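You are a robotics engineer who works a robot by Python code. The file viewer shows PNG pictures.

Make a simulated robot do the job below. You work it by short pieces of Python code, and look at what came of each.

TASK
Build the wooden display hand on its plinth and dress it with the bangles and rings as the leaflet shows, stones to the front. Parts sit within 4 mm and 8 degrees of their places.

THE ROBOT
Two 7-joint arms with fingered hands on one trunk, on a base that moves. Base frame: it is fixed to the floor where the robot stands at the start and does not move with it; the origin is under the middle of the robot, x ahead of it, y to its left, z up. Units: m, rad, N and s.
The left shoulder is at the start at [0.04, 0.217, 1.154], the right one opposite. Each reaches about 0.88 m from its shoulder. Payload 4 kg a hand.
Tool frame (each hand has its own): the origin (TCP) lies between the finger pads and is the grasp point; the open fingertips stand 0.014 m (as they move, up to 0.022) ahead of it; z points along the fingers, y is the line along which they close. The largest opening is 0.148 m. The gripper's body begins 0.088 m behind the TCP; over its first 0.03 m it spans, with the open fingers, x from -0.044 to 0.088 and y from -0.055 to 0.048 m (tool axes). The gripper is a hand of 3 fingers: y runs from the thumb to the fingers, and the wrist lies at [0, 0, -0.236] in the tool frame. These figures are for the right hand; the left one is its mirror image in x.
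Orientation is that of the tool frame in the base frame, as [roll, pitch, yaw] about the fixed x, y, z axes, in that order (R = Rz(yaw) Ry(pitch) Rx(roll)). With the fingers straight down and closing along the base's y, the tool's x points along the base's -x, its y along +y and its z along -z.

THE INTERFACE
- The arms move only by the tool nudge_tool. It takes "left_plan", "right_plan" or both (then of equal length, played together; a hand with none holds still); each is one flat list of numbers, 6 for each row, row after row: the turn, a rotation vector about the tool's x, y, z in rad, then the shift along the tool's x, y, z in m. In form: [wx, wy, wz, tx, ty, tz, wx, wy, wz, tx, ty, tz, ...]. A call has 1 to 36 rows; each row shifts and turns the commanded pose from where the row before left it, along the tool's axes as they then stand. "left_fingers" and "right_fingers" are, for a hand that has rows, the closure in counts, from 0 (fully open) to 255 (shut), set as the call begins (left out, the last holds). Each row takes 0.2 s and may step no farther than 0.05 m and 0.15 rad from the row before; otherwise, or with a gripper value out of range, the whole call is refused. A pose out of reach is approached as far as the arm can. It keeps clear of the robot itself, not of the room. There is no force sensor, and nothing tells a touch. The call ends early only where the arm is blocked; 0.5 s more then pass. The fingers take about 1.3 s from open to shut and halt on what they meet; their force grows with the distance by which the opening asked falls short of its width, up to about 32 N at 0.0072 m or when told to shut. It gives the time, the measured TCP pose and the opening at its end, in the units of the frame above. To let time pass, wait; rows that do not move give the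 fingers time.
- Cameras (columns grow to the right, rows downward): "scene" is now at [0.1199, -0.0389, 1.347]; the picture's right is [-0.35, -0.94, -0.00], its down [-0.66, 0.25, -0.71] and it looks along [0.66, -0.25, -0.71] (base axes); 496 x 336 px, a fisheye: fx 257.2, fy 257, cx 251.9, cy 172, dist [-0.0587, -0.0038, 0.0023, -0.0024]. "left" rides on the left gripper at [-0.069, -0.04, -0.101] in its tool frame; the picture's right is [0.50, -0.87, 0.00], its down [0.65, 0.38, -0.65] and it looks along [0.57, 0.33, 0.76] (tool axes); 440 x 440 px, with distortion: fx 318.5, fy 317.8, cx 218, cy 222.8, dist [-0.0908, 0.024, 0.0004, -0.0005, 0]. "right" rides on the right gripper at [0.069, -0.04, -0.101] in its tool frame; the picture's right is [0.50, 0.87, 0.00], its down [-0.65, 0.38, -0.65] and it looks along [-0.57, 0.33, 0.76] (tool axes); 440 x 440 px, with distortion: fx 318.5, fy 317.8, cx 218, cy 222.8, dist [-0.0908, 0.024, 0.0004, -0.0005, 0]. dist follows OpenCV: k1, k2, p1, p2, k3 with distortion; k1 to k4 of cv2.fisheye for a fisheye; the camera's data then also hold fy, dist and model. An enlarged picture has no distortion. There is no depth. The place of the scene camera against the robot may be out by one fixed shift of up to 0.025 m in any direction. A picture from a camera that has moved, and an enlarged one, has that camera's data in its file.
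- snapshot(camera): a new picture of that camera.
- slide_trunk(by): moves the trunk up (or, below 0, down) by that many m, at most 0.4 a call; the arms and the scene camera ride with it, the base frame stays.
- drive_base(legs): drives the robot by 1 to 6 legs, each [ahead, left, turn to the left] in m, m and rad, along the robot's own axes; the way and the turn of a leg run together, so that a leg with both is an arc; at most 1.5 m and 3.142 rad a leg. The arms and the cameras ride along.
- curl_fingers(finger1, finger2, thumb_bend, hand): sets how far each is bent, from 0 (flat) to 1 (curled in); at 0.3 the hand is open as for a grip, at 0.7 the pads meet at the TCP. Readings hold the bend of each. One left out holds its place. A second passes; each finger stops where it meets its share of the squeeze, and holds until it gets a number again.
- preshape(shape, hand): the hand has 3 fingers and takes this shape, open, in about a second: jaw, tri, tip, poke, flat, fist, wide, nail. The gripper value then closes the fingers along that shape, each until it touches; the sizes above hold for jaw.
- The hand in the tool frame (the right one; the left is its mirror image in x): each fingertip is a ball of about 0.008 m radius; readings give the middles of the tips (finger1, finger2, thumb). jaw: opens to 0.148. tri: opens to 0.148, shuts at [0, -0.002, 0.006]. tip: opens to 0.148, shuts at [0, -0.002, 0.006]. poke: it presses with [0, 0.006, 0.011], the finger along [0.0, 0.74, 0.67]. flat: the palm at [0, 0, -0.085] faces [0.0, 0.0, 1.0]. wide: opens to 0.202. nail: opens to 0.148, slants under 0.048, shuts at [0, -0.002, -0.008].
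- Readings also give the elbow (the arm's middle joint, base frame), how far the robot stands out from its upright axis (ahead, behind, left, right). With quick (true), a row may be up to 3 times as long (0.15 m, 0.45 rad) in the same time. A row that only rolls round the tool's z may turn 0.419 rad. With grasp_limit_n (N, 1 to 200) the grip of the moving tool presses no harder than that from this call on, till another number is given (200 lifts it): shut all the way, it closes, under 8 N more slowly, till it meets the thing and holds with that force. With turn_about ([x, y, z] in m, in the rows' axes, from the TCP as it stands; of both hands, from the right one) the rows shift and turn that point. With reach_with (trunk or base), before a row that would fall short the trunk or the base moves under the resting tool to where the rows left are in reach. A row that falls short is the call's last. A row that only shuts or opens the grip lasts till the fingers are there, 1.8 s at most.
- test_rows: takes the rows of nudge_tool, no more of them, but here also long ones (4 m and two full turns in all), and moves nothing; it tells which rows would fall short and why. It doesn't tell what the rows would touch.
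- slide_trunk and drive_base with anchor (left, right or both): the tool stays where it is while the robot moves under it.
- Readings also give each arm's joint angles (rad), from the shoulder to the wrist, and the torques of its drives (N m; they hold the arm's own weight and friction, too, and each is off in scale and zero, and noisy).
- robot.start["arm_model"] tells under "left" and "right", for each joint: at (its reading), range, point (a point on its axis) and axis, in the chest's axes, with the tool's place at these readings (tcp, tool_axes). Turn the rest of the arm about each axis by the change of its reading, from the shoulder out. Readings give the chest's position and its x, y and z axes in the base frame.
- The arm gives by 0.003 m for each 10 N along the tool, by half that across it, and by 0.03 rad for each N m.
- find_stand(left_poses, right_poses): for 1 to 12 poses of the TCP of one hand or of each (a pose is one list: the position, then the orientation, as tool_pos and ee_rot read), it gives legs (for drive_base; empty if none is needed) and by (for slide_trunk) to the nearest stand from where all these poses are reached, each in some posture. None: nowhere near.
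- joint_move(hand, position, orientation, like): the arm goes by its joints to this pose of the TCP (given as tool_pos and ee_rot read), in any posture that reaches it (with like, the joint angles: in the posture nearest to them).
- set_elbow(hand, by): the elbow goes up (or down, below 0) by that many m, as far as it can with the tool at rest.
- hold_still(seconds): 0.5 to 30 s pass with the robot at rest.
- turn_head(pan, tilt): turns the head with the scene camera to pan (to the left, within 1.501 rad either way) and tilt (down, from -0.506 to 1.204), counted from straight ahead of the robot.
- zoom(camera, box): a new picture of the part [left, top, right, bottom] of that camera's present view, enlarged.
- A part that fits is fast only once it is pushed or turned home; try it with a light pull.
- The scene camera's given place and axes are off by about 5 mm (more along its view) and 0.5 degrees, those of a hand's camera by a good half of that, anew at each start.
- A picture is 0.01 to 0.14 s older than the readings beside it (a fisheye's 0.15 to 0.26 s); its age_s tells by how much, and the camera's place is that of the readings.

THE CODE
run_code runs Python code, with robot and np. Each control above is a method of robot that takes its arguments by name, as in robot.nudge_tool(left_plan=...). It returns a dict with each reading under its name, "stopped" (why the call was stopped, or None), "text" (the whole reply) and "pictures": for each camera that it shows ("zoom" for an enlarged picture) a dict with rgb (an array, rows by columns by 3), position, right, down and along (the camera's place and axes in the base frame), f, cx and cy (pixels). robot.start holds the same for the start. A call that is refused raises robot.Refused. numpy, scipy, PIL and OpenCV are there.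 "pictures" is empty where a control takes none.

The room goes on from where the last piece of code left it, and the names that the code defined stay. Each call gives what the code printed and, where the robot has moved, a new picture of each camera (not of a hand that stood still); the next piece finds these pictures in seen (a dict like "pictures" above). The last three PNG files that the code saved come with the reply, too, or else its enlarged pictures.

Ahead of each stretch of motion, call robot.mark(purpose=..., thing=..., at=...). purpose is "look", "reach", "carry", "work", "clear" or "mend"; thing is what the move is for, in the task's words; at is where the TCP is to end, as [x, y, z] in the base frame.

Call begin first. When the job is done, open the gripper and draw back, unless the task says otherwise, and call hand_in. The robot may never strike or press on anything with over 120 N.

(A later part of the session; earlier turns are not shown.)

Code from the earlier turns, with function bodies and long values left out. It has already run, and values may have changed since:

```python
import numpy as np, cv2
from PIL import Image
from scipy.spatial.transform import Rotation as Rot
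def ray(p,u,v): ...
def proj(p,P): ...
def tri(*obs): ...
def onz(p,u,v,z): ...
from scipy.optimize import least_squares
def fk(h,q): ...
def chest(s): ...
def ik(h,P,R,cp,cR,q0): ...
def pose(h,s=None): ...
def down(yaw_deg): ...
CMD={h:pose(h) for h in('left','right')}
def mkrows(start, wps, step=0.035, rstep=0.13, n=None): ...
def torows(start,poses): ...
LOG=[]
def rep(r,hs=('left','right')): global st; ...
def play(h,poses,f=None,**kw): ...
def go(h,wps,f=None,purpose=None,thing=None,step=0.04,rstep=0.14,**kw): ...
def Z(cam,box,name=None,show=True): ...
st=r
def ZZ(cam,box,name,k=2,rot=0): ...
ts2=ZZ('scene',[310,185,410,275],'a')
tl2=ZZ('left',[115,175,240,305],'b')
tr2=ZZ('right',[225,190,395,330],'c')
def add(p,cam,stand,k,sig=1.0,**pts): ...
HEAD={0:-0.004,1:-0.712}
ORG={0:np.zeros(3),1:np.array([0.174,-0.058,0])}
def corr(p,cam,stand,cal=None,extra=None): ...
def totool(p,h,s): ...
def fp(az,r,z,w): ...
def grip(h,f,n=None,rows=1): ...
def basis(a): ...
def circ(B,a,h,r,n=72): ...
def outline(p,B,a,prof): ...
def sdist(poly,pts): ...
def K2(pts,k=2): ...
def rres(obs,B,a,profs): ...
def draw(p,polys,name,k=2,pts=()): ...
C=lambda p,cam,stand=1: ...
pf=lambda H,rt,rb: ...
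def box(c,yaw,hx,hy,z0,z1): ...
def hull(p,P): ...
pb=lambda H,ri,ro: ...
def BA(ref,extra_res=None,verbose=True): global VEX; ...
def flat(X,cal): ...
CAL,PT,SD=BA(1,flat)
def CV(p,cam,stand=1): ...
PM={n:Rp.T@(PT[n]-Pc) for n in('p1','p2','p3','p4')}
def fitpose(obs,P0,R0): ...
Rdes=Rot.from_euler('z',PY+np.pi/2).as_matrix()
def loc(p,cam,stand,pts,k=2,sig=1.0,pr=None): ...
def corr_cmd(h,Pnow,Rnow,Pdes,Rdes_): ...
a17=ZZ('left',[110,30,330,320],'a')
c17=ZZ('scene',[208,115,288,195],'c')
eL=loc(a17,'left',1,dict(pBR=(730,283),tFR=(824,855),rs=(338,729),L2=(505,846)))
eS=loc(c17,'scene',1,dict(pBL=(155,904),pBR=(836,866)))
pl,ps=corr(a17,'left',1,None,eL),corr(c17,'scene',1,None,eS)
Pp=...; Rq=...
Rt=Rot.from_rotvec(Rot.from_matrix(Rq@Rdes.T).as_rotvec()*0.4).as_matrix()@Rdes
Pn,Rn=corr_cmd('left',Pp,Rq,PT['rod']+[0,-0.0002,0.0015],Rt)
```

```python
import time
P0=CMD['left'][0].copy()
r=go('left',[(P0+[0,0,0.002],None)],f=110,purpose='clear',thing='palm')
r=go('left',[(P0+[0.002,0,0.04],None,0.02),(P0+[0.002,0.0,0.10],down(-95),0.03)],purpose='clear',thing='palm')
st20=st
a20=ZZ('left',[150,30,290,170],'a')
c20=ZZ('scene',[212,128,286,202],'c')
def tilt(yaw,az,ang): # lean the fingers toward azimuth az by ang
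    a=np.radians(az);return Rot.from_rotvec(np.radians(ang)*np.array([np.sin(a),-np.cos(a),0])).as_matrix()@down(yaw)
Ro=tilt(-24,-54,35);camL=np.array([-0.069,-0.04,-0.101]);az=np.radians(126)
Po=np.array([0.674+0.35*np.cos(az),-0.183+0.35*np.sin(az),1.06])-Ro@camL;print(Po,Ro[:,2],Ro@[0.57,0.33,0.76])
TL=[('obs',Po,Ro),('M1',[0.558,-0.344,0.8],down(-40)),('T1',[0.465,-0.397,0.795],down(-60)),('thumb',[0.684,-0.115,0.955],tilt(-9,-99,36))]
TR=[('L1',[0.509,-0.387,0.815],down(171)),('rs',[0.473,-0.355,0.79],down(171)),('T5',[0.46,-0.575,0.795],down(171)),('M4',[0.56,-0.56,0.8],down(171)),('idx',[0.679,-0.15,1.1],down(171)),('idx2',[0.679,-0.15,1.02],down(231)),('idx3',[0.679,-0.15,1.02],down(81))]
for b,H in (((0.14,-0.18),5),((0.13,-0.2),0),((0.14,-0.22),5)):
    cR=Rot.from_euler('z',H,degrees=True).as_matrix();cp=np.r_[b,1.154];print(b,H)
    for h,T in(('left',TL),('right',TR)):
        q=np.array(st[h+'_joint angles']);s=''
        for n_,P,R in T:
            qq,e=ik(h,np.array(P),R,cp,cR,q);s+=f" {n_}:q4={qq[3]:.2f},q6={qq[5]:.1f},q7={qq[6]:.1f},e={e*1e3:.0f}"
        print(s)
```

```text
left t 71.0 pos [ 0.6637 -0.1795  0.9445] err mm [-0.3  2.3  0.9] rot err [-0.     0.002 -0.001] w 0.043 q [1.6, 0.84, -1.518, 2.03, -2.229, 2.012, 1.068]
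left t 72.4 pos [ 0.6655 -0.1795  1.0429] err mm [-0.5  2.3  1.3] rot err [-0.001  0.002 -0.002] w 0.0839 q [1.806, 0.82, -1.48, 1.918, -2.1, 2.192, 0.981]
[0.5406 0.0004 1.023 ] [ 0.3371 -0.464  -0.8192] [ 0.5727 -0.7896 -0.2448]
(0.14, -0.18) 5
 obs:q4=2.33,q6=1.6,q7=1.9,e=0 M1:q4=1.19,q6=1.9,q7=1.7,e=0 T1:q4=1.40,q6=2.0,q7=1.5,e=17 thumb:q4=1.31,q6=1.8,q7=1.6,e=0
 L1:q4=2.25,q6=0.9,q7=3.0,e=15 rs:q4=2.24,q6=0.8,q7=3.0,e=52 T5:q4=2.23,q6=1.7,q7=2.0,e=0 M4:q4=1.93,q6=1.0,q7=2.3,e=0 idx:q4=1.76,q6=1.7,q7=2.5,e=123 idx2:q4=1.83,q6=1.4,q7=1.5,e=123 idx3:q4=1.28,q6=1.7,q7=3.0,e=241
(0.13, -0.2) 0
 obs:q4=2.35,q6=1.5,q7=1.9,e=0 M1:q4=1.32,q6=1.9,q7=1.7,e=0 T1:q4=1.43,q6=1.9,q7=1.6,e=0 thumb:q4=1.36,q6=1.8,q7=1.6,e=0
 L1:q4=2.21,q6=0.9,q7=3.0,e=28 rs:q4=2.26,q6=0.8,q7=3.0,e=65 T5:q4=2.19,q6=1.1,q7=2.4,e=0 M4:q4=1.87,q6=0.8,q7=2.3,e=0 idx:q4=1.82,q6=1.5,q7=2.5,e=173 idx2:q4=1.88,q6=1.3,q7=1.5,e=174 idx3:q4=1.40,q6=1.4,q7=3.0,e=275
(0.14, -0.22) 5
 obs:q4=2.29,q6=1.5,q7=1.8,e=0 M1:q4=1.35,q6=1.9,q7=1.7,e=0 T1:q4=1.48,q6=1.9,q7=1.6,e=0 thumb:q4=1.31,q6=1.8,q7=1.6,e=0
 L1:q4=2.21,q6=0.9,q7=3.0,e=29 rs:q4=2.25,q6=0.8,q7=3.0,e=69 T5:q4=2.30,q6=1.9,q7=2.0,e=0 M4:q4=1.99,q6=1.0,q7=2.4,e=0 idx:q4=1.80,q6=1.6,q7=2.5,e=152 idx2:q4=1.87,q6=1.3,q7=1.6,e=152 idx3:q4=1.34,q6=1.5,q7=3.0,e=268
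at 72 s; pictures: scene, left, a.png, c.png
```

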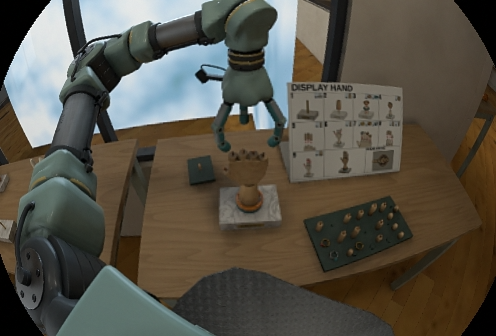

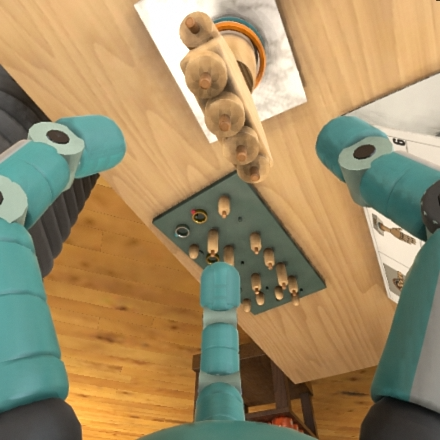

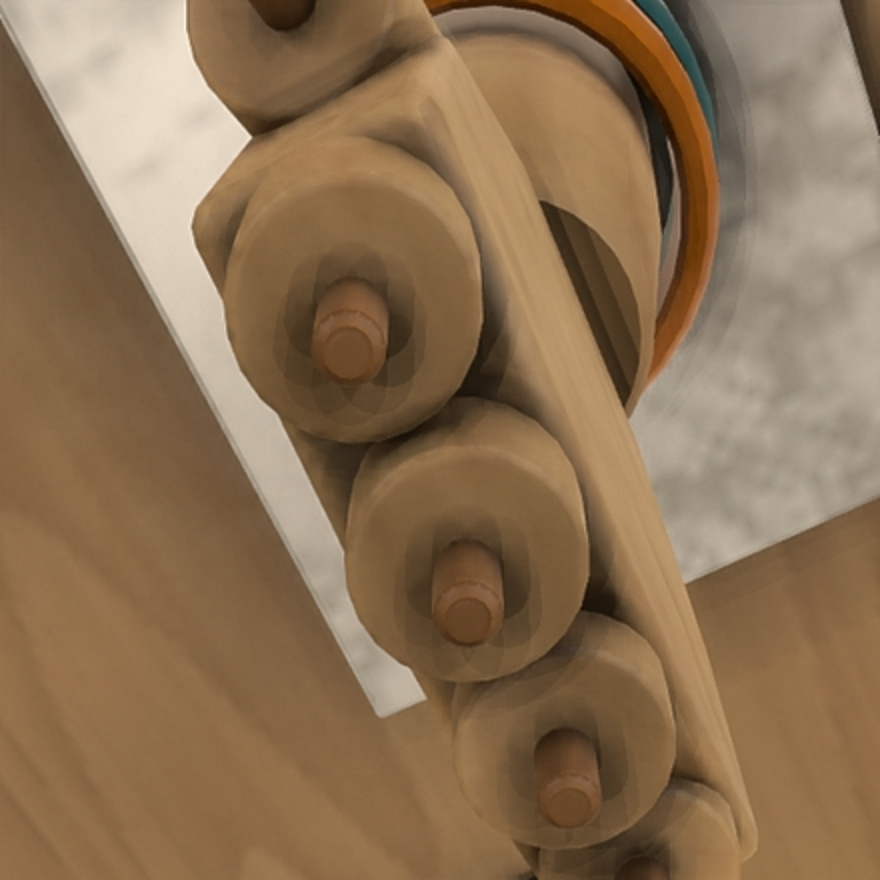

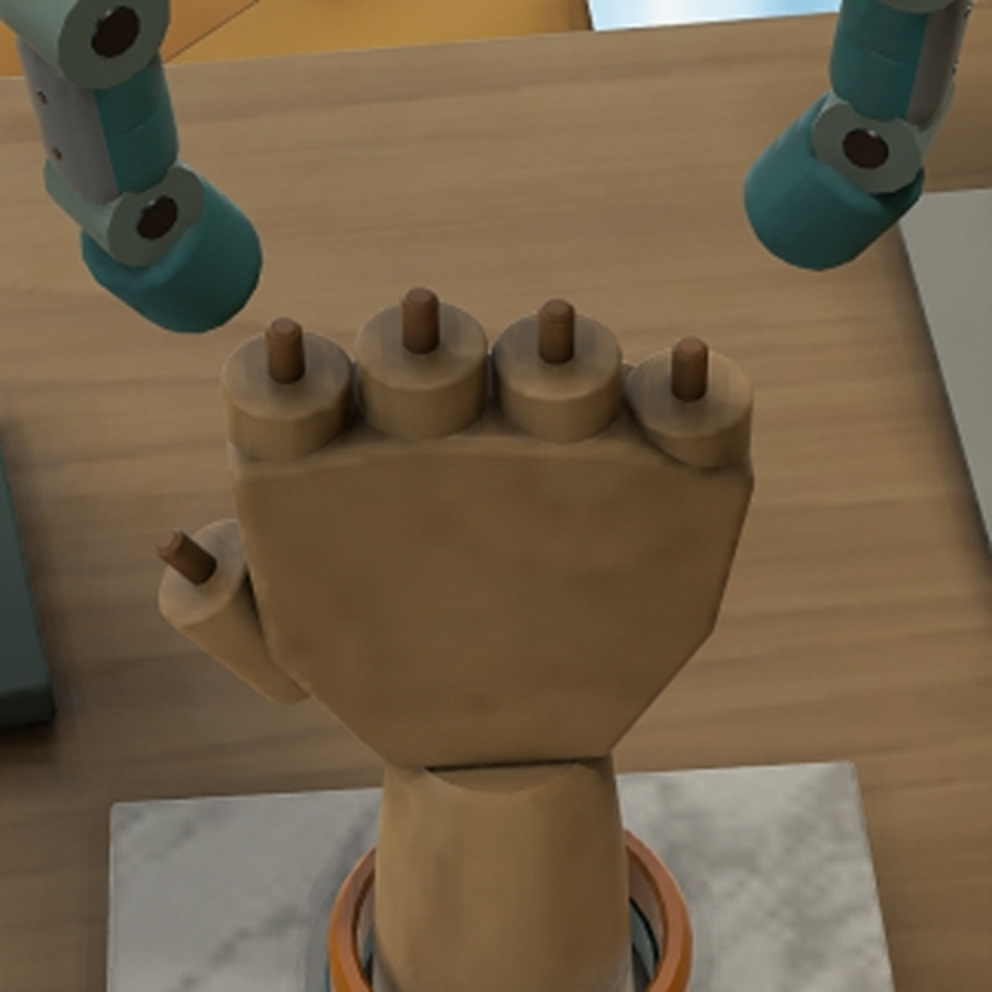

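```python
add(a20,'left',1,2,1.0,k1=(349,353),k2=(467,621),k3=(570,806),pFR=(380,718))
add(c20,'scene',1,2,0.7,k1=(284,324),k2=(420,294),k3=(556,304),k4=(690,344),kt=(166,540),pBL=(112,802),pBR=(854,762))
e20=ZZ('left',[165,0,235,70],'a',k=1)
qL=np.array([1.5,0.9,-1.55,1.9,-2.1,1.9,1.0])
for b,H in (((0.14,-0.19),3),):
    cR=Rot.from_euler('z',H,degrees=True).as_matrix();cp=np.r_[b,1.154];print(b,H)
    for n_,P,R in TR+[('hov',[0.509,-0.387,0.92],down(171))]:
        qq,e=ik('right',np.array(P),R,cp,cR,qL);print(n_,np.round(qq,2),round(e*1e3))
    q0=np.array(st['right_joint angles'])
    for t in np.linspace(0,1,9):
        p,rr,pts=fk('right',q0+(qq-q0)*t);print(round(t,2),cR@p+cp,(cR@rr)[:,2],'elbow',cR@pts[3]+cp)
```

```text
(0.14, -0.19) 3
L1 [ 1.06  0.88 -1.32  2.26 -2.59  2.02  2.43] 0
rs [ 0.95  0.79 -1.33  2.34 -2.74  2.11  2.52] 0
T5 [ 1.2   1.46 -1.65  2.23 -2.32  1.48  2.18] 0
M4 [ 1.17  1.22 -1.48  1.93 -2.28  1.62  2.01] 0
idx [ 1.85  0.07 -1.44  1.1  -2.22  2.3   2.01] 0
idx2 [ 1.75  0.11 -1.54  1.23 -2.11  2.06  1.17] 0
idx3 [ 1.65 -0.12 -1.19  0.69 -2.84  2.65  2.98] 60
hov [ 1.33  0.89 -1.26  2.32 -2.37  2.19  2.41] 0
0.0 [ 0.4547 -0.5817  1.0685] [ 0.0043 -0.0012 -1.    ] elbow [ 0.2239 -0.74    1.2918]
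0.12 [ 0.4477 -0.5888  1.0351] [-0.0045  0.0664 -0.9978] elbow [ 0.2156 -0.7562  1.2442]
0.25 [ 0.4472 -0.5799  1.0007] [-0.0196  0.1306 -0.9913] elbow [ 0.2216 -0.7644  1.1963]
0.38 [ 0.4529 -0.5577  0.9697] [-0.0398  0.1806 -0.9828] elbow [ 0.2413 -0.7642  1.1525]
0.5 [ 0.4628 -0.5259  0.9453] [-0.0615  0.207  -0.9764] elbow [ 0.2729 -0.756   1.117 ]
0.62 [ 0.4747 -0.4887  0.9287] [-0.078   0.2032 -0.976 ] elbow [ 0.3132 -0.7402  1.0929]
0.75 [ 0.4866 -0.4507  0.9197] [-0.0798  0.1661 -0.9829] elbow [ 0.3586 -0.7174  1.0825]
0.88 [ 0.4979 -0.4157  0.9172] [-0.0567  0.0967 -0.9937] elbow [ 0.4047 -0.6886  1.0867]
1.0 [ 0.509 -0.387  0.92 ] [-0.  0. -1.] elbow [ 0.4474 -0.6548  1.1051]
at 72 s; pictures: a.png
```

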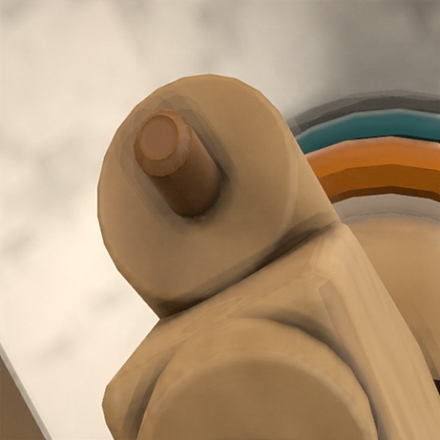

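```python
add(e20,'left',1,1,1.5,kt=(158,138))
robot.mark(purpose='reach',thing='long finger segment',at=[0.455,-0.58,1.065])
r=robot.drive_base(legs=[[0.011,-0.139,0.764]]);print(r['stopped'],r['robot x, y, heading'])
r=robot.turn_head(pan=-0.22,tilt=0.80);st=r
print(r['robot x, y, heading'],r['left_tool_pos'],r['left_ee_rot'],r['right_tool_pos'],r['right_ee_rot'],r['chest position'])
for h in CMD: CMD[h]=pose(h)
HEAD[2]=r['robot x, y, heading'][2];ORG[2]=np.r_[r['robot x, y, heading'][:2],0]
```

```text
None [0.1438, -0.1907, 0.049]
[0.1438, -0.1906, 0.048] [0.5806, 0.0608, 1.0437] [3.141, 0.002, -0.899] [0.4644, -0.5863, 1.0657] [3.14, -0.002, -3.094] [0.1456, -0.1913, 1.1538]
at 77 s; pictures: scene, right, left
```

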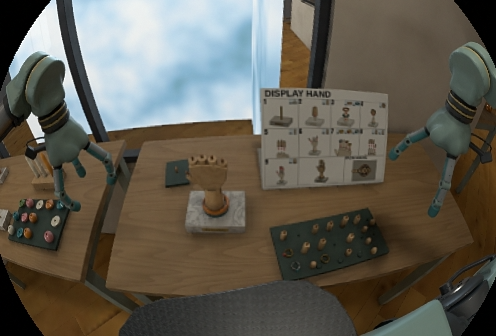

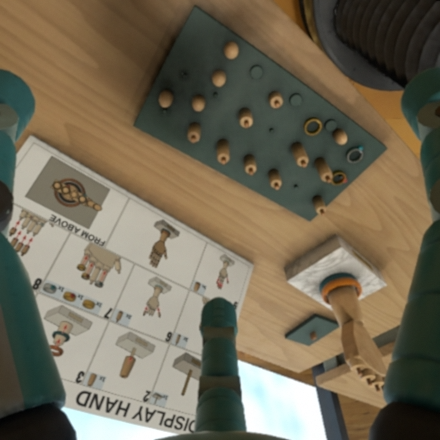

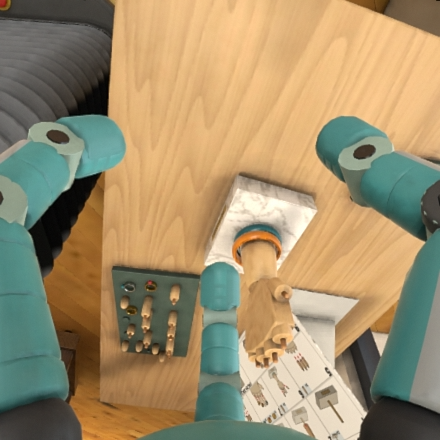

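```python
S21,R21,L21=seen['scene'],seen['right'],seen['left'];st21=st
a21=ZZ('scene',[275,200,385,285],'a')
b21=ZZ('right',[145,25,375,225],'b')
c21=ZZ('scene',[172,148,256,238],'c')
d21=Z('left',[205,165,325,375]);e21=Z('left',[235,275,305,375]);f21=Z('right',[280,228,400,400])
```

```text
at 77 s; pictures: a.png, b.png, c.png
```

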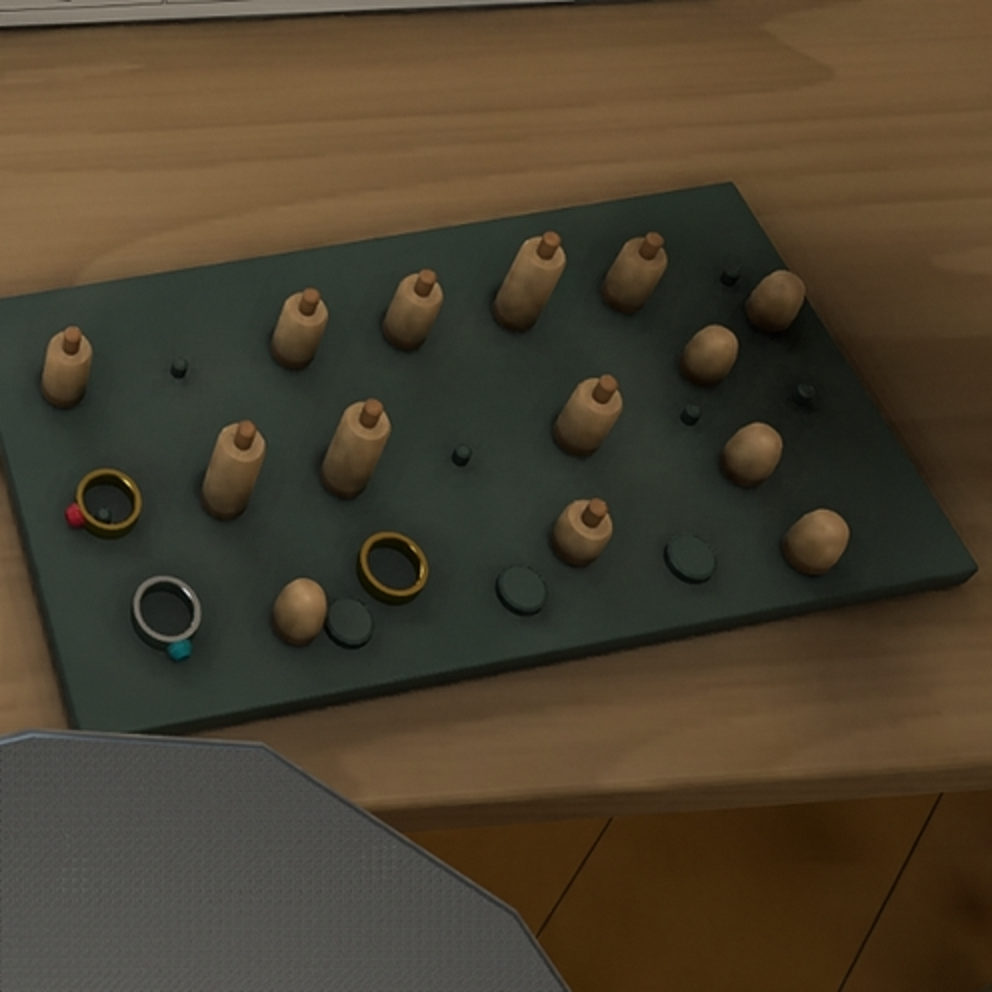

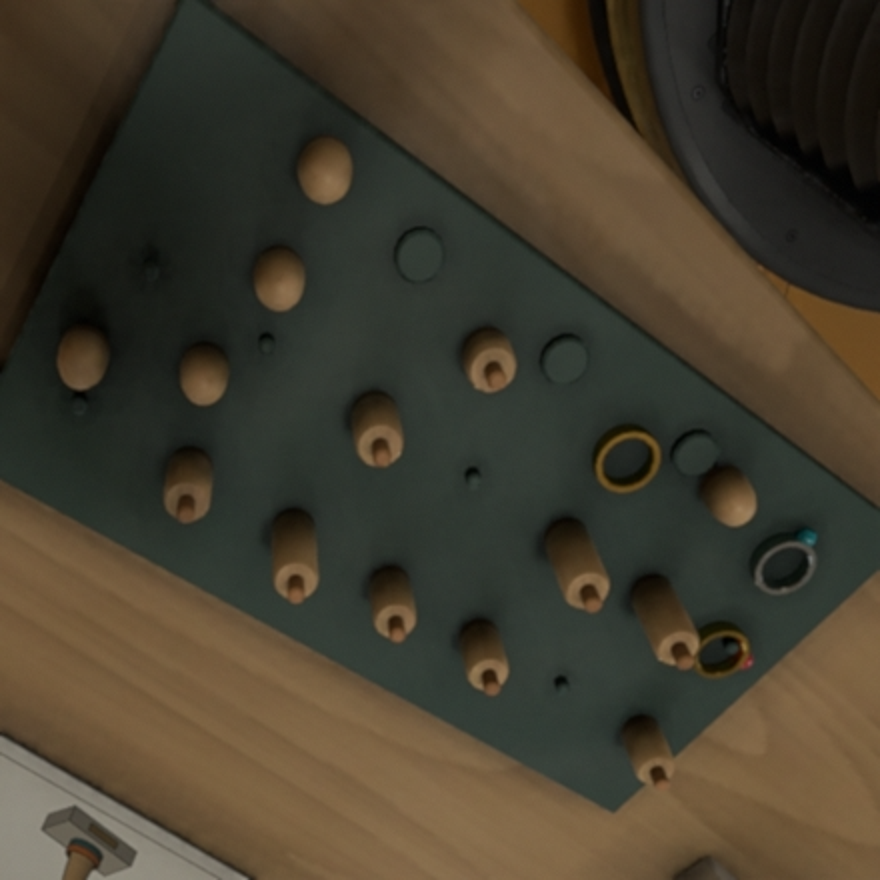

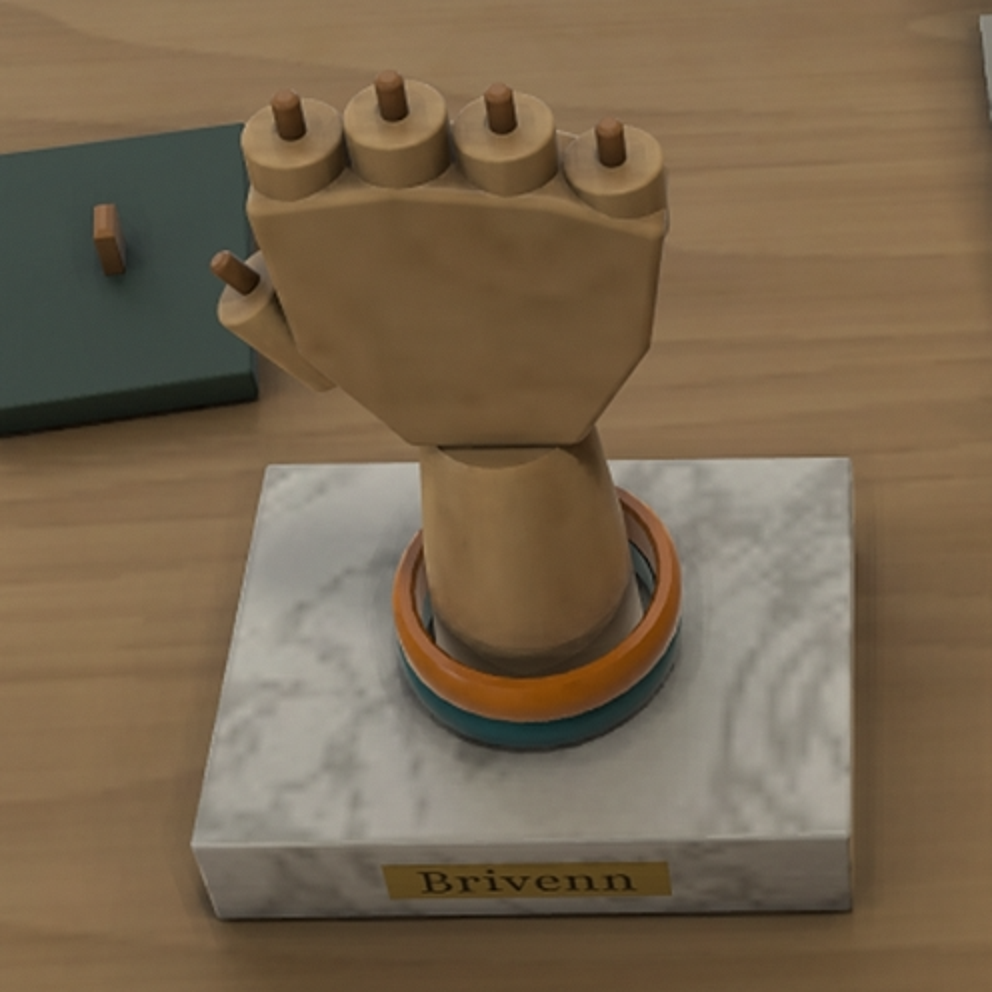

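```python
def side(ims,name):
    h=max(i.shape[0] for i in ims);Image.fromarray(np.hstack([np.pad(i,((0,h-i.shape[0]),(0,0),(0,0))) for i in ims])).save(name+'.png')
up=lambda p,k=2:cv2.resize(p['rgb'],None,fx=k,fy=k,interpolation=cv2.INTER_CUBIC)
Image.fromarray(up(d21)).save('a.png');Image.fromarray(up(f21)).save('b.png')
```

```text
at 77 s; pictures: a.png, b.png
```

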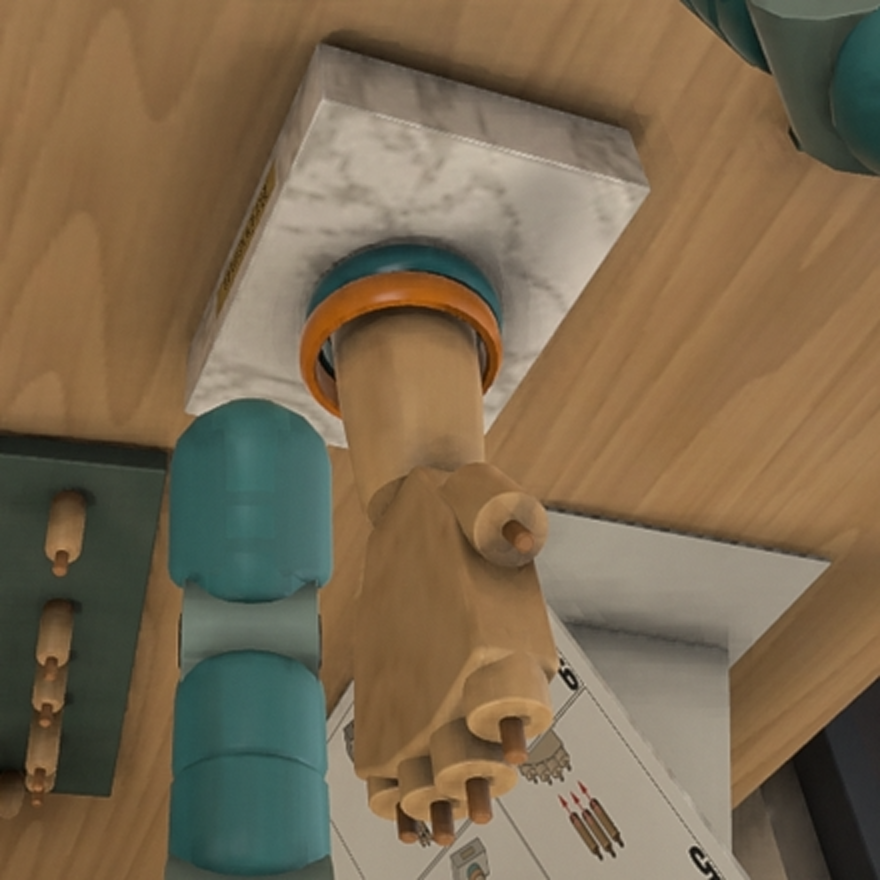

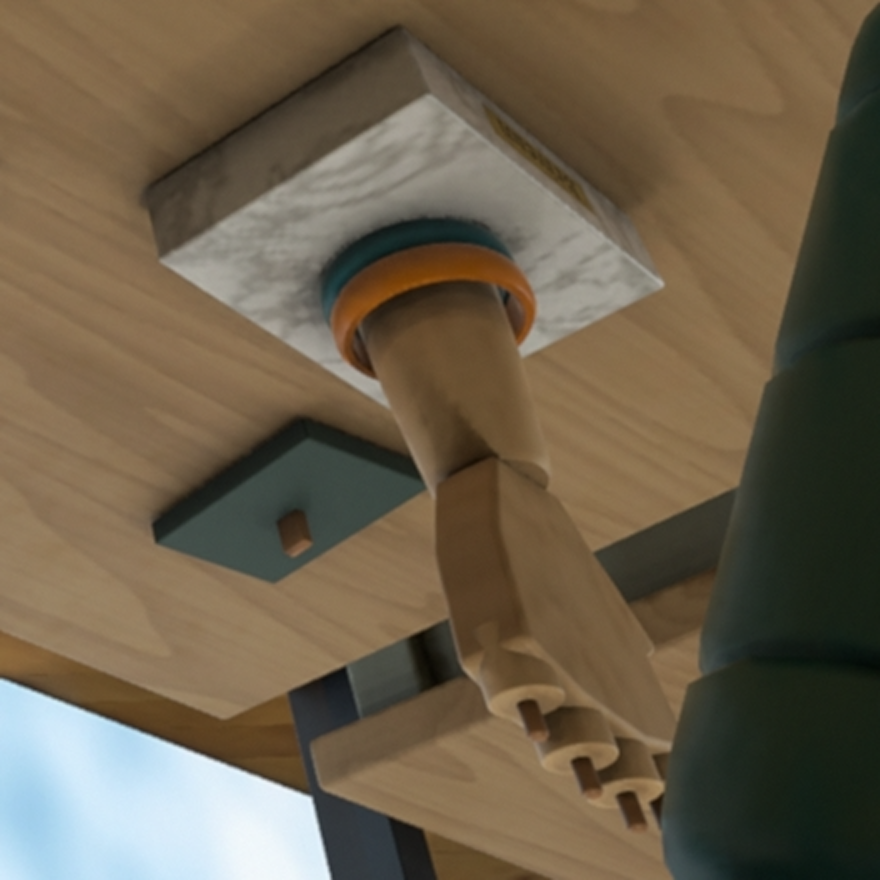

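```python
add(a21,'scene',2,2,0.7,M1=(72,333),M2=(311,296),M3=(428,276),L3=(551,239),M4=(654,239),L1=(246,428),L2=(373,406),M5=(609,382),S=(597,506),red=(75,516),tealst=(179,650),rg=(393,563),rs=(166,608),rr=(108,499),d1=(350,621),d2=(522,588),d3=(692,556),tNR=(978,568),tFR=(734,182))
add(b21,'right',2,2,0.8,M1=(661,781),M2=(492,688),M3=(398,635),L3=(296,595),M4=(185,515),L1=(685,661),L2=(593,604),M5=(381,459),S=(496,381),tealst=(808,538),rg=(627,461),rs=(785,567),rr=(722,652),d1=(695,454),d2=(564,360),d3=(419,255))
add(c21,'scene',2,2,0.7,k1=(285,96),k2=(388,76),k3=(498,89),k4=(609,124),kt=(218,260),pBL=(267,464),pBR=(851,458),pFL=(192,844),pFR=(853,835))
add(d21,'left',2,2,0.8,k1=(515,759),k2=(481,819),k3=(444,840),k4=(407,839),kt=(525,542),pFL=(323,98),pBL=(650,188),pFR=(186,412),M1=(60,571))
add(f21,'right',2,2,0.8,k4=(540,736),k3=(593,794),k2=(637,827),pFR=(428,93),pBR=(160,261),pFL=(664,285),sBL=(275,584))
t=time.time();CAL,PT,SD=BA(2,flat);print(time.time()-t)
for n in PT:
    if n[0] in 'kLMSrt' or n in('pFL','pFR','pBL','pBR','d1'):print(n,PT[n],np.round(SD[n],1))
```

```text
rms 0.646904262854443 bad [('right', 0, 'L1', array([ 2.6, -0.1])), ('right', 0, 'M5', array([-0.9,  2.5])), ('scene', 0, 'pFL', array([1.3, 2.9])), ('scene', 1, 'pFL', array([ 0.2, -3.3])), ('scene', 2, 'pFR', array([-3.2, -0.3]))]
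scene [ 0.005   0.0029 -0.0159  0.0012  0.0031  0.006 ]
left [-0.0001  0.0011 -0.0015 -0.001  -0.0025 -0.0056]
right [ 0.001   0.0008  0.0006 -0.0016  0.0007  0.0042]
shift [-0.001   0.0006  0.0047]
st {0: array([-0.0002, -0.0009,  0.0001]), 1: array([-0.0007,  0.    , -0.0012])}
sd [0.0014 0.0037 0.0042 0.0016 0.0019 0.0018 0.0008 0.0009 0.0011 0.0013 0.0019 0.0019 0.0017 0.0015 0.0019 0.0018 0.0021 0.0022 0.0018 0.0018 0.0057]
view z-scores [0.5 1.1 0.7 1.7 0.7 0.6 0.4 1.1 0.5 1.2 1.  1.2 0.4 0.2 0.2 0.2 1.8 0.1 0.3 0.7 0.4 1.3]
1.6351006031036377
L1 [ 0.5083 -0.387   0.8263] [1.4 1.4 1. ]
L2 [ 0.5083 -0.4301  0.8264] [1.4 1.4 1. ]
L3 [ 0.5585 -0.5161  0.8261] [1.5 1.5 1.1]
M1 [ 0.5583 -0.3443  0.8139] [1.3 1.3 1. ]
M2 [ 0.5584 -0.43    0.8141] [1.4 1.4 1. ]
M3 [ 0.5584 -0.473   0.8142] [1.5 1.5 1.1]
M4 [ 0.5588 -0.5591  0.8143] [1.6 1.6 1.1]
M5 [ 0.5085 -0.5161  0.8141] [1.5 1.6 1.1]
S [ 0.4721 -0.4972  0.8046] [1.5 1.5 1.1]
d1 [ 0.4598 -0.4133  0.7793] [1.4 1.4 1.1]
k1 [ 0.6778 -0.1508  0.988 ] [1.  1.  1.1]
k2 [ 0.6743 -0.1726  0.993 ] [1.  1.1 1.1]
k3 [ 0.6709 -0.1943  0.9891] [1.  1.1 1.1]
k4 [ 0.6669 -0.216   0.9793] [1.1 1.1 1.1]
kt [ 0.6812 -0.1281  0.9398] [1.  1.  1.1]
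pBL [ 0.7444 -0.1145  0.7977] [1. 1. 1.]
pBR [ 0.7186 -0.2719  0.7978] [1.2 1.2 1. ]
pFL [ 0.6267 -0.0951  0.7975] [1. 1. 1.]
pFR [ 0.6012 -0.2526  0.7977] [1.1 1.1 1. ]
red [ 0.5104 -0.3347  0.7798] [1.3 1.3 1.1]
rg [ 0.4742 -0.4332  0.7834] [1.5 1.4 1.1]
rod [ 0.6731 -0.1836  0.9157] [1.1 1.1 1.1]
rodFL [ 0.6714 -0.1763  0.7982] [1.1 1.1 0.9]
rr [ 0.5124 -0.347   0.7833] [1.3 1.3 1.1]
rs [ 0.4729 -0.3551  0.7833] [1.3 1.3 1.1]
tFR [ 0.6005 -0.6279  0.7747] [1.7 1.8 1.2]
tNR [ 0.4414 -0.6273  0.775 ] [1.8 1.9 1.3]
teal [ 0.8997 -0.1992  0.7739] [1.3 1.3 1.3]
tealst [ 0.4605 -0.3558  0.7804] [1.4 1.4 1.2]
at 77 s; pictures: none, as the robot has not moved
```

```python
from scipy.ndimage import map_coordinates,gaussian_filter
ZT=0.7749
def samp(poly,step=3.):
    q=np.vstack([poly,poly[:1]]);d=np.r_[0,np.cumsum(np.linalg.norm(np.diff(q,axis=0),axis=1))];t=np.arange(0,d[-1],step)
    f=lambda t:np.stack([np.interp(t%d[-1],d,q[:,0]),np.interp(t%d[-1],d,q[:,1])],1)
    P=f(t);T=f(t+1)-f(t-1);N=np.stack([T[:,1],-T[:,0]],1);return P,N/np.linalg.norm(N,axis=1)[:,None]
def edges(feat,P,N,w,thr):
    s=np.arange(-w,w+.01,.25);Q=P[:,None]+s[None,:,None]*N[:,None]
    v=map_coordinates(feat,[Q[...,1],Q[...,0]],order=1,mode='nearest');g=-np.gradient(v,.25,axis=1)
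    i=g.argmax(1);ok=(g.max(1)>thr)&(i>0)&(i<len(s)-1)&(P>2).all(1)&(P<feat.shape[0]-3).all(1)
    return Q[np.arange(len(P)),i][ok]
def woodf(p):
    a=gaussian_filter(p['rgb'].astype(float),(0.7,0.7,0));return np.clip((a[...,0]-a[...,1])/(a.sum(2)/3+10),-0.1,0.12)
def tipprof(R,H,h1,r0=0.0062):return [(0,r0),(0.003,R-.0004),(0.008,R)]+[(h1+(H-h1)*np.sin(t),max(R*np.cos(t),1e-4)) for t in np.linspace(0,np.pi/2,7)]
views=[CV(a21,'scene',2),CV(b21,'right',2),CV(ts2,'scene',1),CV(tl2,'left',1),CV(tr2,'right',1)];F=[woodf(p) for p in views]
TP={n:onz(views[0],*K2(uv),ZT+0.012)[:2] for n,uv in dict(T1=(300,611),T2=(816,542),T3=(752,455),T4=(709,355),T5=(776,301)).items()}
x=np.r_[np.concatenate(list(TP.values())),0.008,0.025,0.014]
for w in(6,3,2):
    E=[(p,i,edges(f,*samp(outline(p,[*x[2*i:2*i+2],ZT],[0,0,1],tipprof(*x[10:]))),w,0.02)) for p,f in zip(views,F) for i in range(5)]
    s=least_squares(lambda x:np.concatenate([sdist(outline(p,[*x[2*i:2*i+2],ZT],[0,0,1],tipprof(*x[10:])),e) for p,i,e in E if len(e)]),x,x_scale=1e-3,loss='soft_l1',f_scale=0.5);x=s.x
print(x,np.median(abs(s.fun)));TIP=x[10:]
for i,n in enumerate(TP):PT[n]=np.r_[x[2*i:2*i+2],ZT+TIP[1]]
def segprof(H,R=0.008,r0=0.0062):return [(0,r0),(0.003,R-.0004),(0.008,R),(H-0.0012,R),(H,R-0.001)]
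segs=['L1','L2','L3','M1','M2','M3','M4','M5','S'];y=np.array([0.008,0.0415,0.0295,0.02]);hi=lambda n:'LMS'.index(n[0])+1
for w in(3,2):
    E=[(p,n,edges(f,*samp(outline(p,[*PT[n][:2],ZT],[0,0,1],segprof(y[hi(n)],y[0]))),w,0.02)) for p,f in zip(views,F) for n in segs]
    s=least_squares(lambda y:np.concatenate([sdist(outline(p,[*PT[n][:2],ZT],[0,0,1],segprof(y[hi(n)],y[0])),e) for p,n,e in E if len(e)]),y,x_scale=1e-3,loss='soft_l1',f_scale=0.5);y=s.x
print(y,np.median(abs(s.fun)))
p=views[3];draw(p,[outline(p,[*PT[n][:2],ZT],[0,0,1],segprof(y[hi(n)],y[0])) for n in segs]+[outline(p,[*PT[n][:2],ZT],[0,0,1],tipprof(*TIP)) for n in TP]+[proj(p,circ(PT[n],[0,0,1],0,r_)) for n in('rs','rr','rg') for r_ in(0.0088,0.0108)],'a')
```

```text
[ 0.4634 -0.3962  0.4554 -0.5724  0.4878 -0.5676  0.5254 -0.5725  0.542  -0.6082  0.0083  0.028   0.0142] 0.2694366124426195
[0.0082 0.0434 0.0311 0.0215] 0.28238388117950447
at 77 s; pictures: a.png
```

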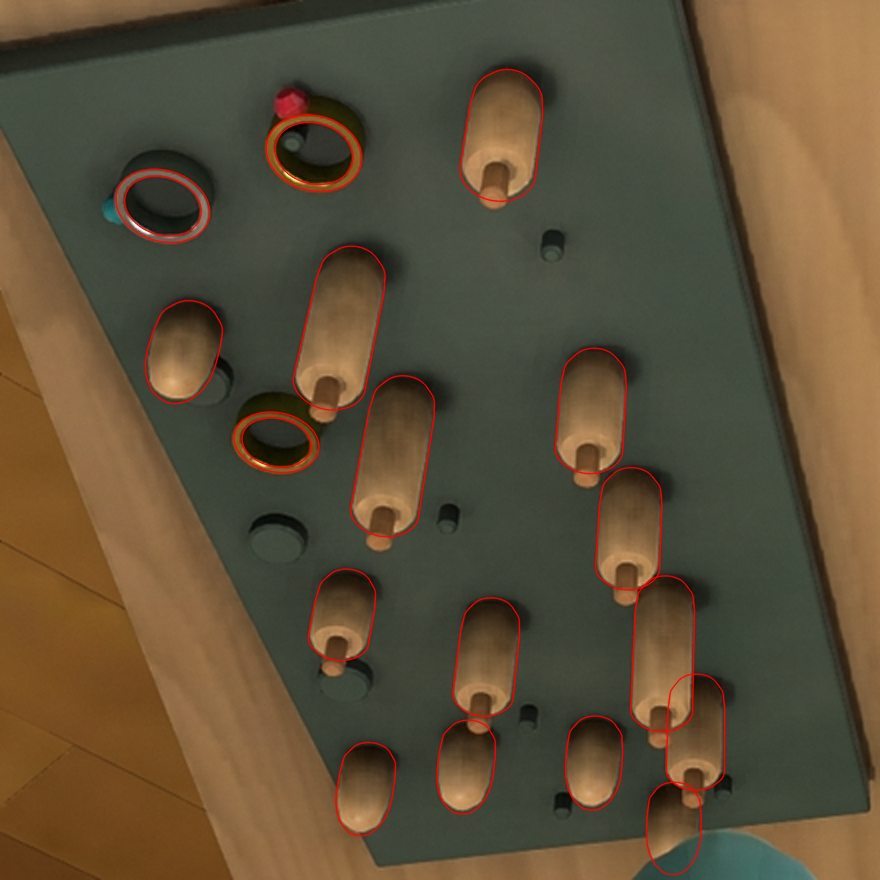

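```python
LEN=dict(L=0.042,M=0.030,S=0.020,T=0.0265);RS=0.0077;PEG=0.0093
TRAY={n:PT[n][:2].copy() for n in segs+list(TP)+['rs','rr','rg']}
def partpts(n,B,a=(0,0,1)):
    if n[0]=='r':return circ(B,a,0.0084,0.0108,16)
    H=LEN[n[0]]
    if n[0]=='T':return np.concatenate([circ(B,a,h,r_,16) for h,r_ in tipprof(RS,H,0.014)])
    return np.concatenate([circ(B,a,h,RS,16) for h in np.linspace(0.004,H-.0005,8)]+[circ(B,a,H+h,0.0027,8) for h in(0.004,PEG)])
def segd(P,A,B):
    d=B-A;t=np.clip((P-A)@d/(d@d),0,1);return np.linalg.norm(P-A-t[:,None]*d,axis=1)
def fclear(P,R,rt,pts):
    Q=(pts-P)@R;a1=np.radians(48-(rt-.008)/.0357*20);a2=np.radians(42-(rt-.008)/.0357*29);m=1
    for az in(30,150,270):
        e=np.array([np.cos(np.radians(az)),np.sin(np.radians(az)),0]);z=np.array([0,0,1.]);l=np.cross(z,e)
        T=e*(rt+.001)+z*.006;J=T+.0235*(e*np.sin(a1)-z*np.cos(a1));M=J+.031*(e*np.sin(a2)-z*np.cos(a2))
        for s in(-.0025,0,.0025):m=min(m,(segd(Q,T+l*s,J+l*s)-.008).min(),(segd(Q,J+l*s,M+l*s)-.009).min())
    return m
def traypts(skip):
    return np.concatenate([partpts(n,[*TRAY[n],ZT]) for n in TRAY if n!=skip]+[circ([*PT[d][:2],ZT],[0,0,1],0.004,r_,16) for d in('d1','d2','d3') for r_ in(0.004,0.0085)])
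def yawscan(n,ztip,rt=0.02,yaws=range(150,275,10)):
    pts=traypts(n);print(n,{y:round(1e3*min(fclear(np.r_[TRAY[n],ZT+ztip+.006+dz],down(y),r_,pts) for dz in(0,.01) for r_ in(rt,0.014)),1) for y in yaws})
yawscan('L1',0.034)
r=go('left',[(Po,Ro)],f=0,purpose='look',thing='pegs of the palm')
cp,cR=chest(st);Ph=np.r_[TRAY['L1'],0.90];q,e=ik('right',Ph,down(215),cp,cR,np.array([1.3,0.89,-1.26,2.3,-2.4,2.15,1.7]));print(q,e)
robot.mark(purpose='reach',thing='long finger segment',at=[float(v) for v in Ph])
r=robot.joint_move(hand='right',position=[float(v) for v in Ph],orientation=[np.pi,0,float(np.radians(215-360))],like=[float(v) for v in q])
CMD['right']=(Ph,down(215));rep(r)
```

```text
L1 {150: np.float64(5.1), 160: np.float64(1.0), 170: np.float64(-4.1), 180: np.float64(-5.5), 190: np.float64(-4.2), 200: np.float64(0.9), 210: np.float64(5.0), 220: np.float64(9.9), 230: np.float64(13.8), 240: np.float64(14.6), 250: np.float64(14.9), 260: np.float64(10.0), 270: np.float64(5.1)}
left t 78.4 pos [0.5415 0.0008 1.0214] err mm [ 0.9  0.4 -1.6] rot err [ 0.001 -0.001  0.   ] w 0.148 q [1.286, 1.082, -0.953, 2.389, -2.042, 1.587, 1.92]
[ 1.2889  0.8896 -1.2907  2.3354 -2.405   2.1518  1.6746] 1.545996274323314e-07
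left t 82.6 pos [0.5411 0.0016 1.0216] err mm [ 0.5  1.2 -1.4] rot err [ 0.    -0.    -0.002] w 0.148 q [1.279, 1.084, -0.955, 2.393, -2.047, 1.581, 1.92]
right t 82.6 pos [ 0.5076 -0.3876  0.9004] err mm [-0.7 -0.6  0.4] rot err [ 0.001  0.005 -0.002] w 0.1477 q [1.265, 0.888, -1.262, 2.358, -2.426, 2.182, 1.677]
at 83 s; pictures: scene, right, left
```

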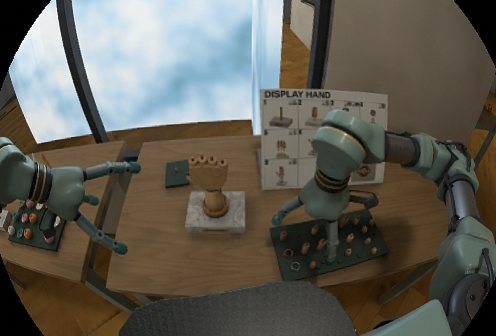

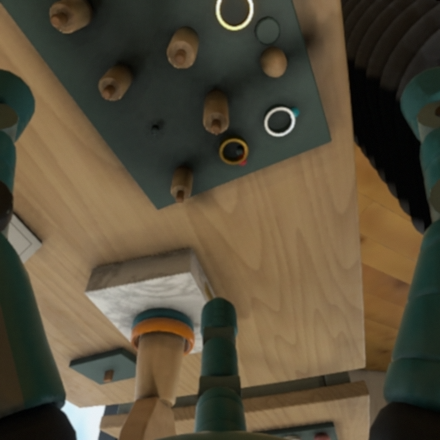

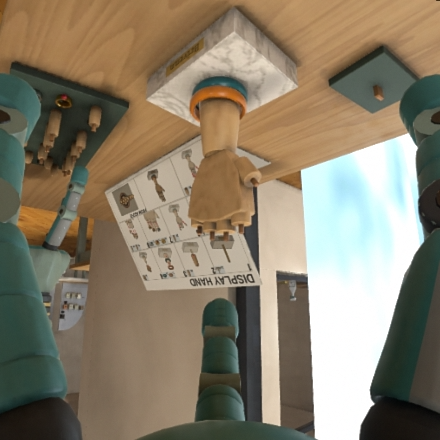

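```python
a22=ZZ('right',[90,0,320,215],'a');b22=ZZ('left',[183,170,265,252],'b');c22=Z('right',[75,235,225,385]);d22=Z('left',[140,0,305,140])
side([c22['rgb'],d22['rgb']],'c');st22=st
```

```text
at 83 s; pictures: a.png, b.png, c.png
```

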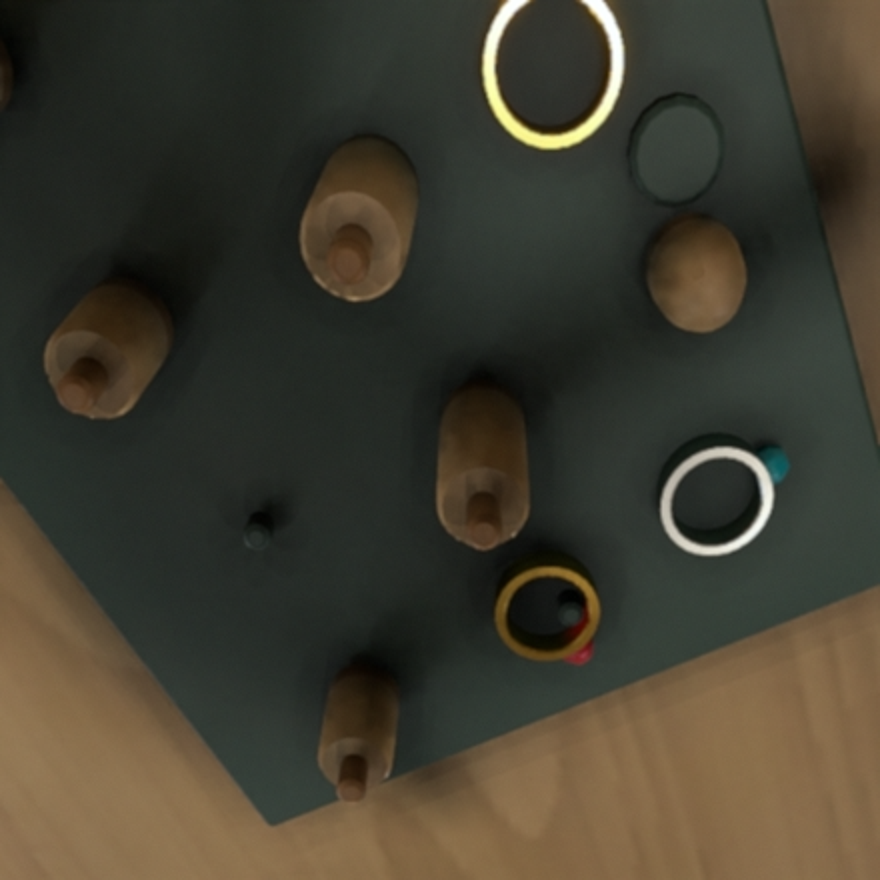

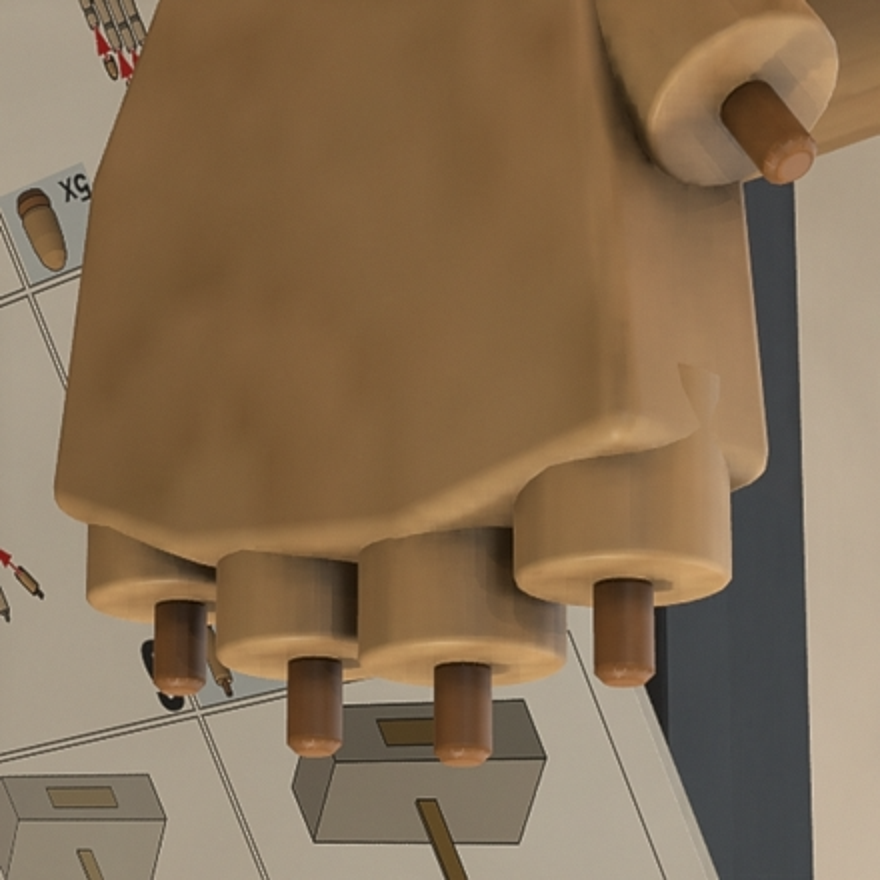

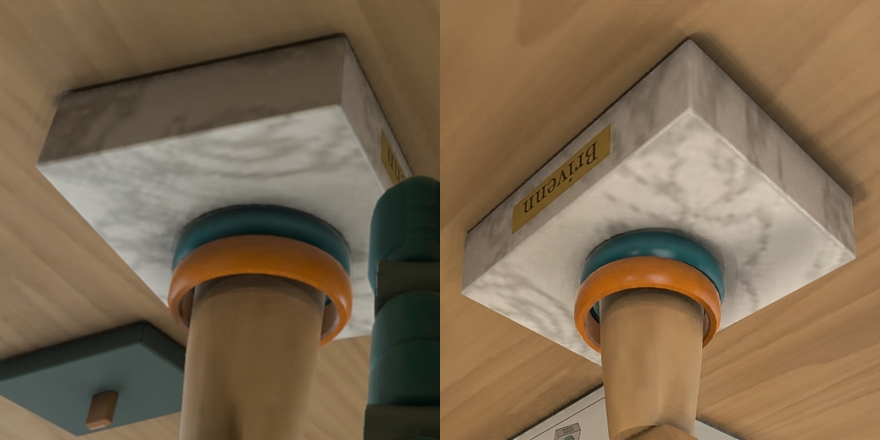

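```python
add(a22,'right',2,2,1.0,L1=(485,533),L2=(346,266),M2=(73,398),M1=(351,790),rg=(554,64),rs=(717,502),rr=(548,613),d1=(678,151),tealst=(774,464))
add(b22,'left',2,2,0.8,k1=(624,682),k2=(463,762),k3=(314,752),k4=(180,691),kt=(796,165))
add(c22,'right',2,1,1.0,pFR=(340,104),pBR=(37,164));add(d22,'left',2,1,1.0,pFL=(251,108),pBL=(416,257),pFR=(21,291))
CAL,PT,SD=BA(2,flat)
for n in segs+['rs','rr','rg']:TRAY[n]=PT[n][:2].copy()
print([(n,PT[n]) for n in('L1','k1','k2','k3','k4','kt')],VEX[('right',2,tuple(np.round(a22['position'],4)),tuple(np.round(a22['along'],4)))])
g=np.r_[TRAY['L1'],ZT+0.034+0.0055]
r=go('right',[(g+[0,0,0.05],down(222),0.012),(g+[0,0,0.03],None,0.01)],f=207,purpose='reach',thing='long finger segment');print(r['right_fingertips'])
a23=ZZ('right',[150,90,290,230],'a',k=1)
```

```text
rms 0.6514314652691439 bad [('right', 0, 'L1', array([ 2.8, -0. ])), ('right', 0, 'M5', array([-1. ,  2.6])), ('scene', 0, 'pFL', array([1.3, 2.8])), ('scene', 1, 'pFL', array([ 0.2, -3.5])), ('scene', 2, 'pFR', array([-3.1,  0. ]))]
scene [ 0.0045  0.003  -0.0164  0.0008  0.0036  0.0058]
left [-0.0004  0.0006 -0.0015 -0.0015 -0.0025 -0.0057]
right [ 0.0012  0.0002  0.0011 -0.0028  0.0007  0.0045]
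shift [-0.0007  0.001   0.0045]
st {0: array([-0.0004, -0.0008,  0.0005]), 1: array([-0.0009,  0.0005, -0.001 ])}
sd [0.0013 0.0038 0.0043 0.0015 0.0015 0.0015 0.0008 0.0008 0.0009 0.0012 0.0017 0.0015 0.0013 0.0012 0.0014 0.0017 0.0017 0.0019 0.0016 0.0015 0.0056]
view z-scores [0.7 1.2 1.  1.5 0.7 0.6 0.3 1.2 1.6 0.6 1.  1.3 0.8 0.7 0.5 0.2 0.2 0.2 1.7 0.1 0.3 0.7 0.3 1.7]
[('L1', array([ 0.5081, -0.3862,  0.8261])), ('k1', array([ 0.6777, -0.1499,  0.9877])), ('k2', array([ 0.6742, -0.1717,  0.9928])), ('k3', array([ 0.6708, -0.1934,  0.9889])), ('k4', array([ 0.6671, -0.2151,  0.979 ])), ('kt', array([ 0.6811, -0.1272,  0.9397]))] [-0.0003 -0.0002  0.0003 -0.0011 -0.0007  0.0009]
right t 84.3 pos [ 0.5082 -0.3863  0.8446] err mm [ 0.1 -0.1  0.2] rot err [-0.003  0.004 -0.003] w 0.0584 q [1.159, 0.887, -1.347, 2.325, -2.522, 2.059, 1.59]
[[0.0281, 0.0161, 0.0062], [-0.0278, 0.0163, 0.0064], [-0.0005, -0.0429, 0.0058]]
at 84 s; pictures: scene, right, a.png
```

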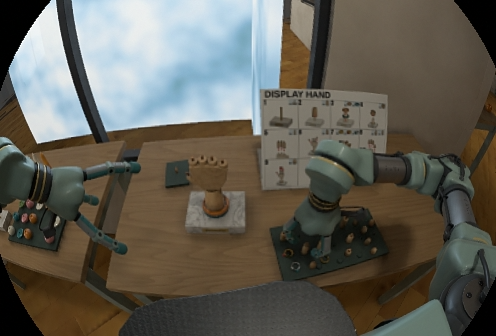

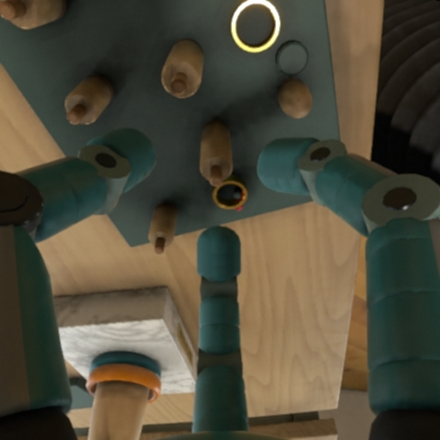

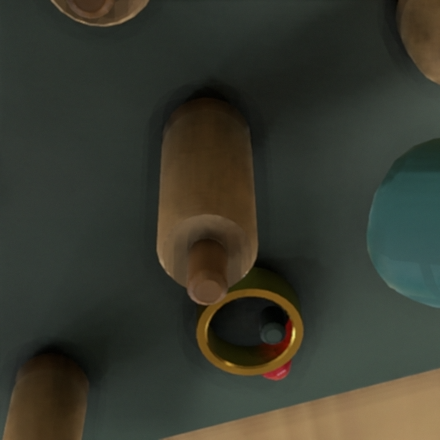

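```python
r=robot.snapshot(camera='right');st=r;print(r['right_fingertips'],r['right_width'],r['time_s'])
C2=lambda p,cam:corr(p,cam,2)
P,R=pose('right');q=onz(C2(a23,'right'),207,291,PT['L1'][2]);print(q-P,R.T@(q-P))
```

```text
Traceback (most recent call last):
  File "code60", line 2, in <module>
    r=robot.snapshot(camera='right');st=r;print(r['right_fingertips'],r['right_width'],r['time_s'])
                                                ~^^^^^^^^^^^^^^^^^^^^
KeyError: 'right_fingertips'
at 85 s; pictures: none, as the robot has not moved
```

```python
print(r.keys());st=LOG[-1][3]
C2=lambda p,cam:corr(p,cam,2)
P,R=pose('right');q=onz(C2(a23,'right'),207,291,PT['L1'][2]);print(q-P,R.T@(q-P))
Image.fromarray(r['pictures']['right']['rgb']).save('a.png')
```

```text
dict_keys(['stopped', 'text', 'taken', 'pictures'])
[ 0.0001  0.0002 -0.0185] [-0.0003  0.      0.0185]
at 85 s; pictures: a.png
```

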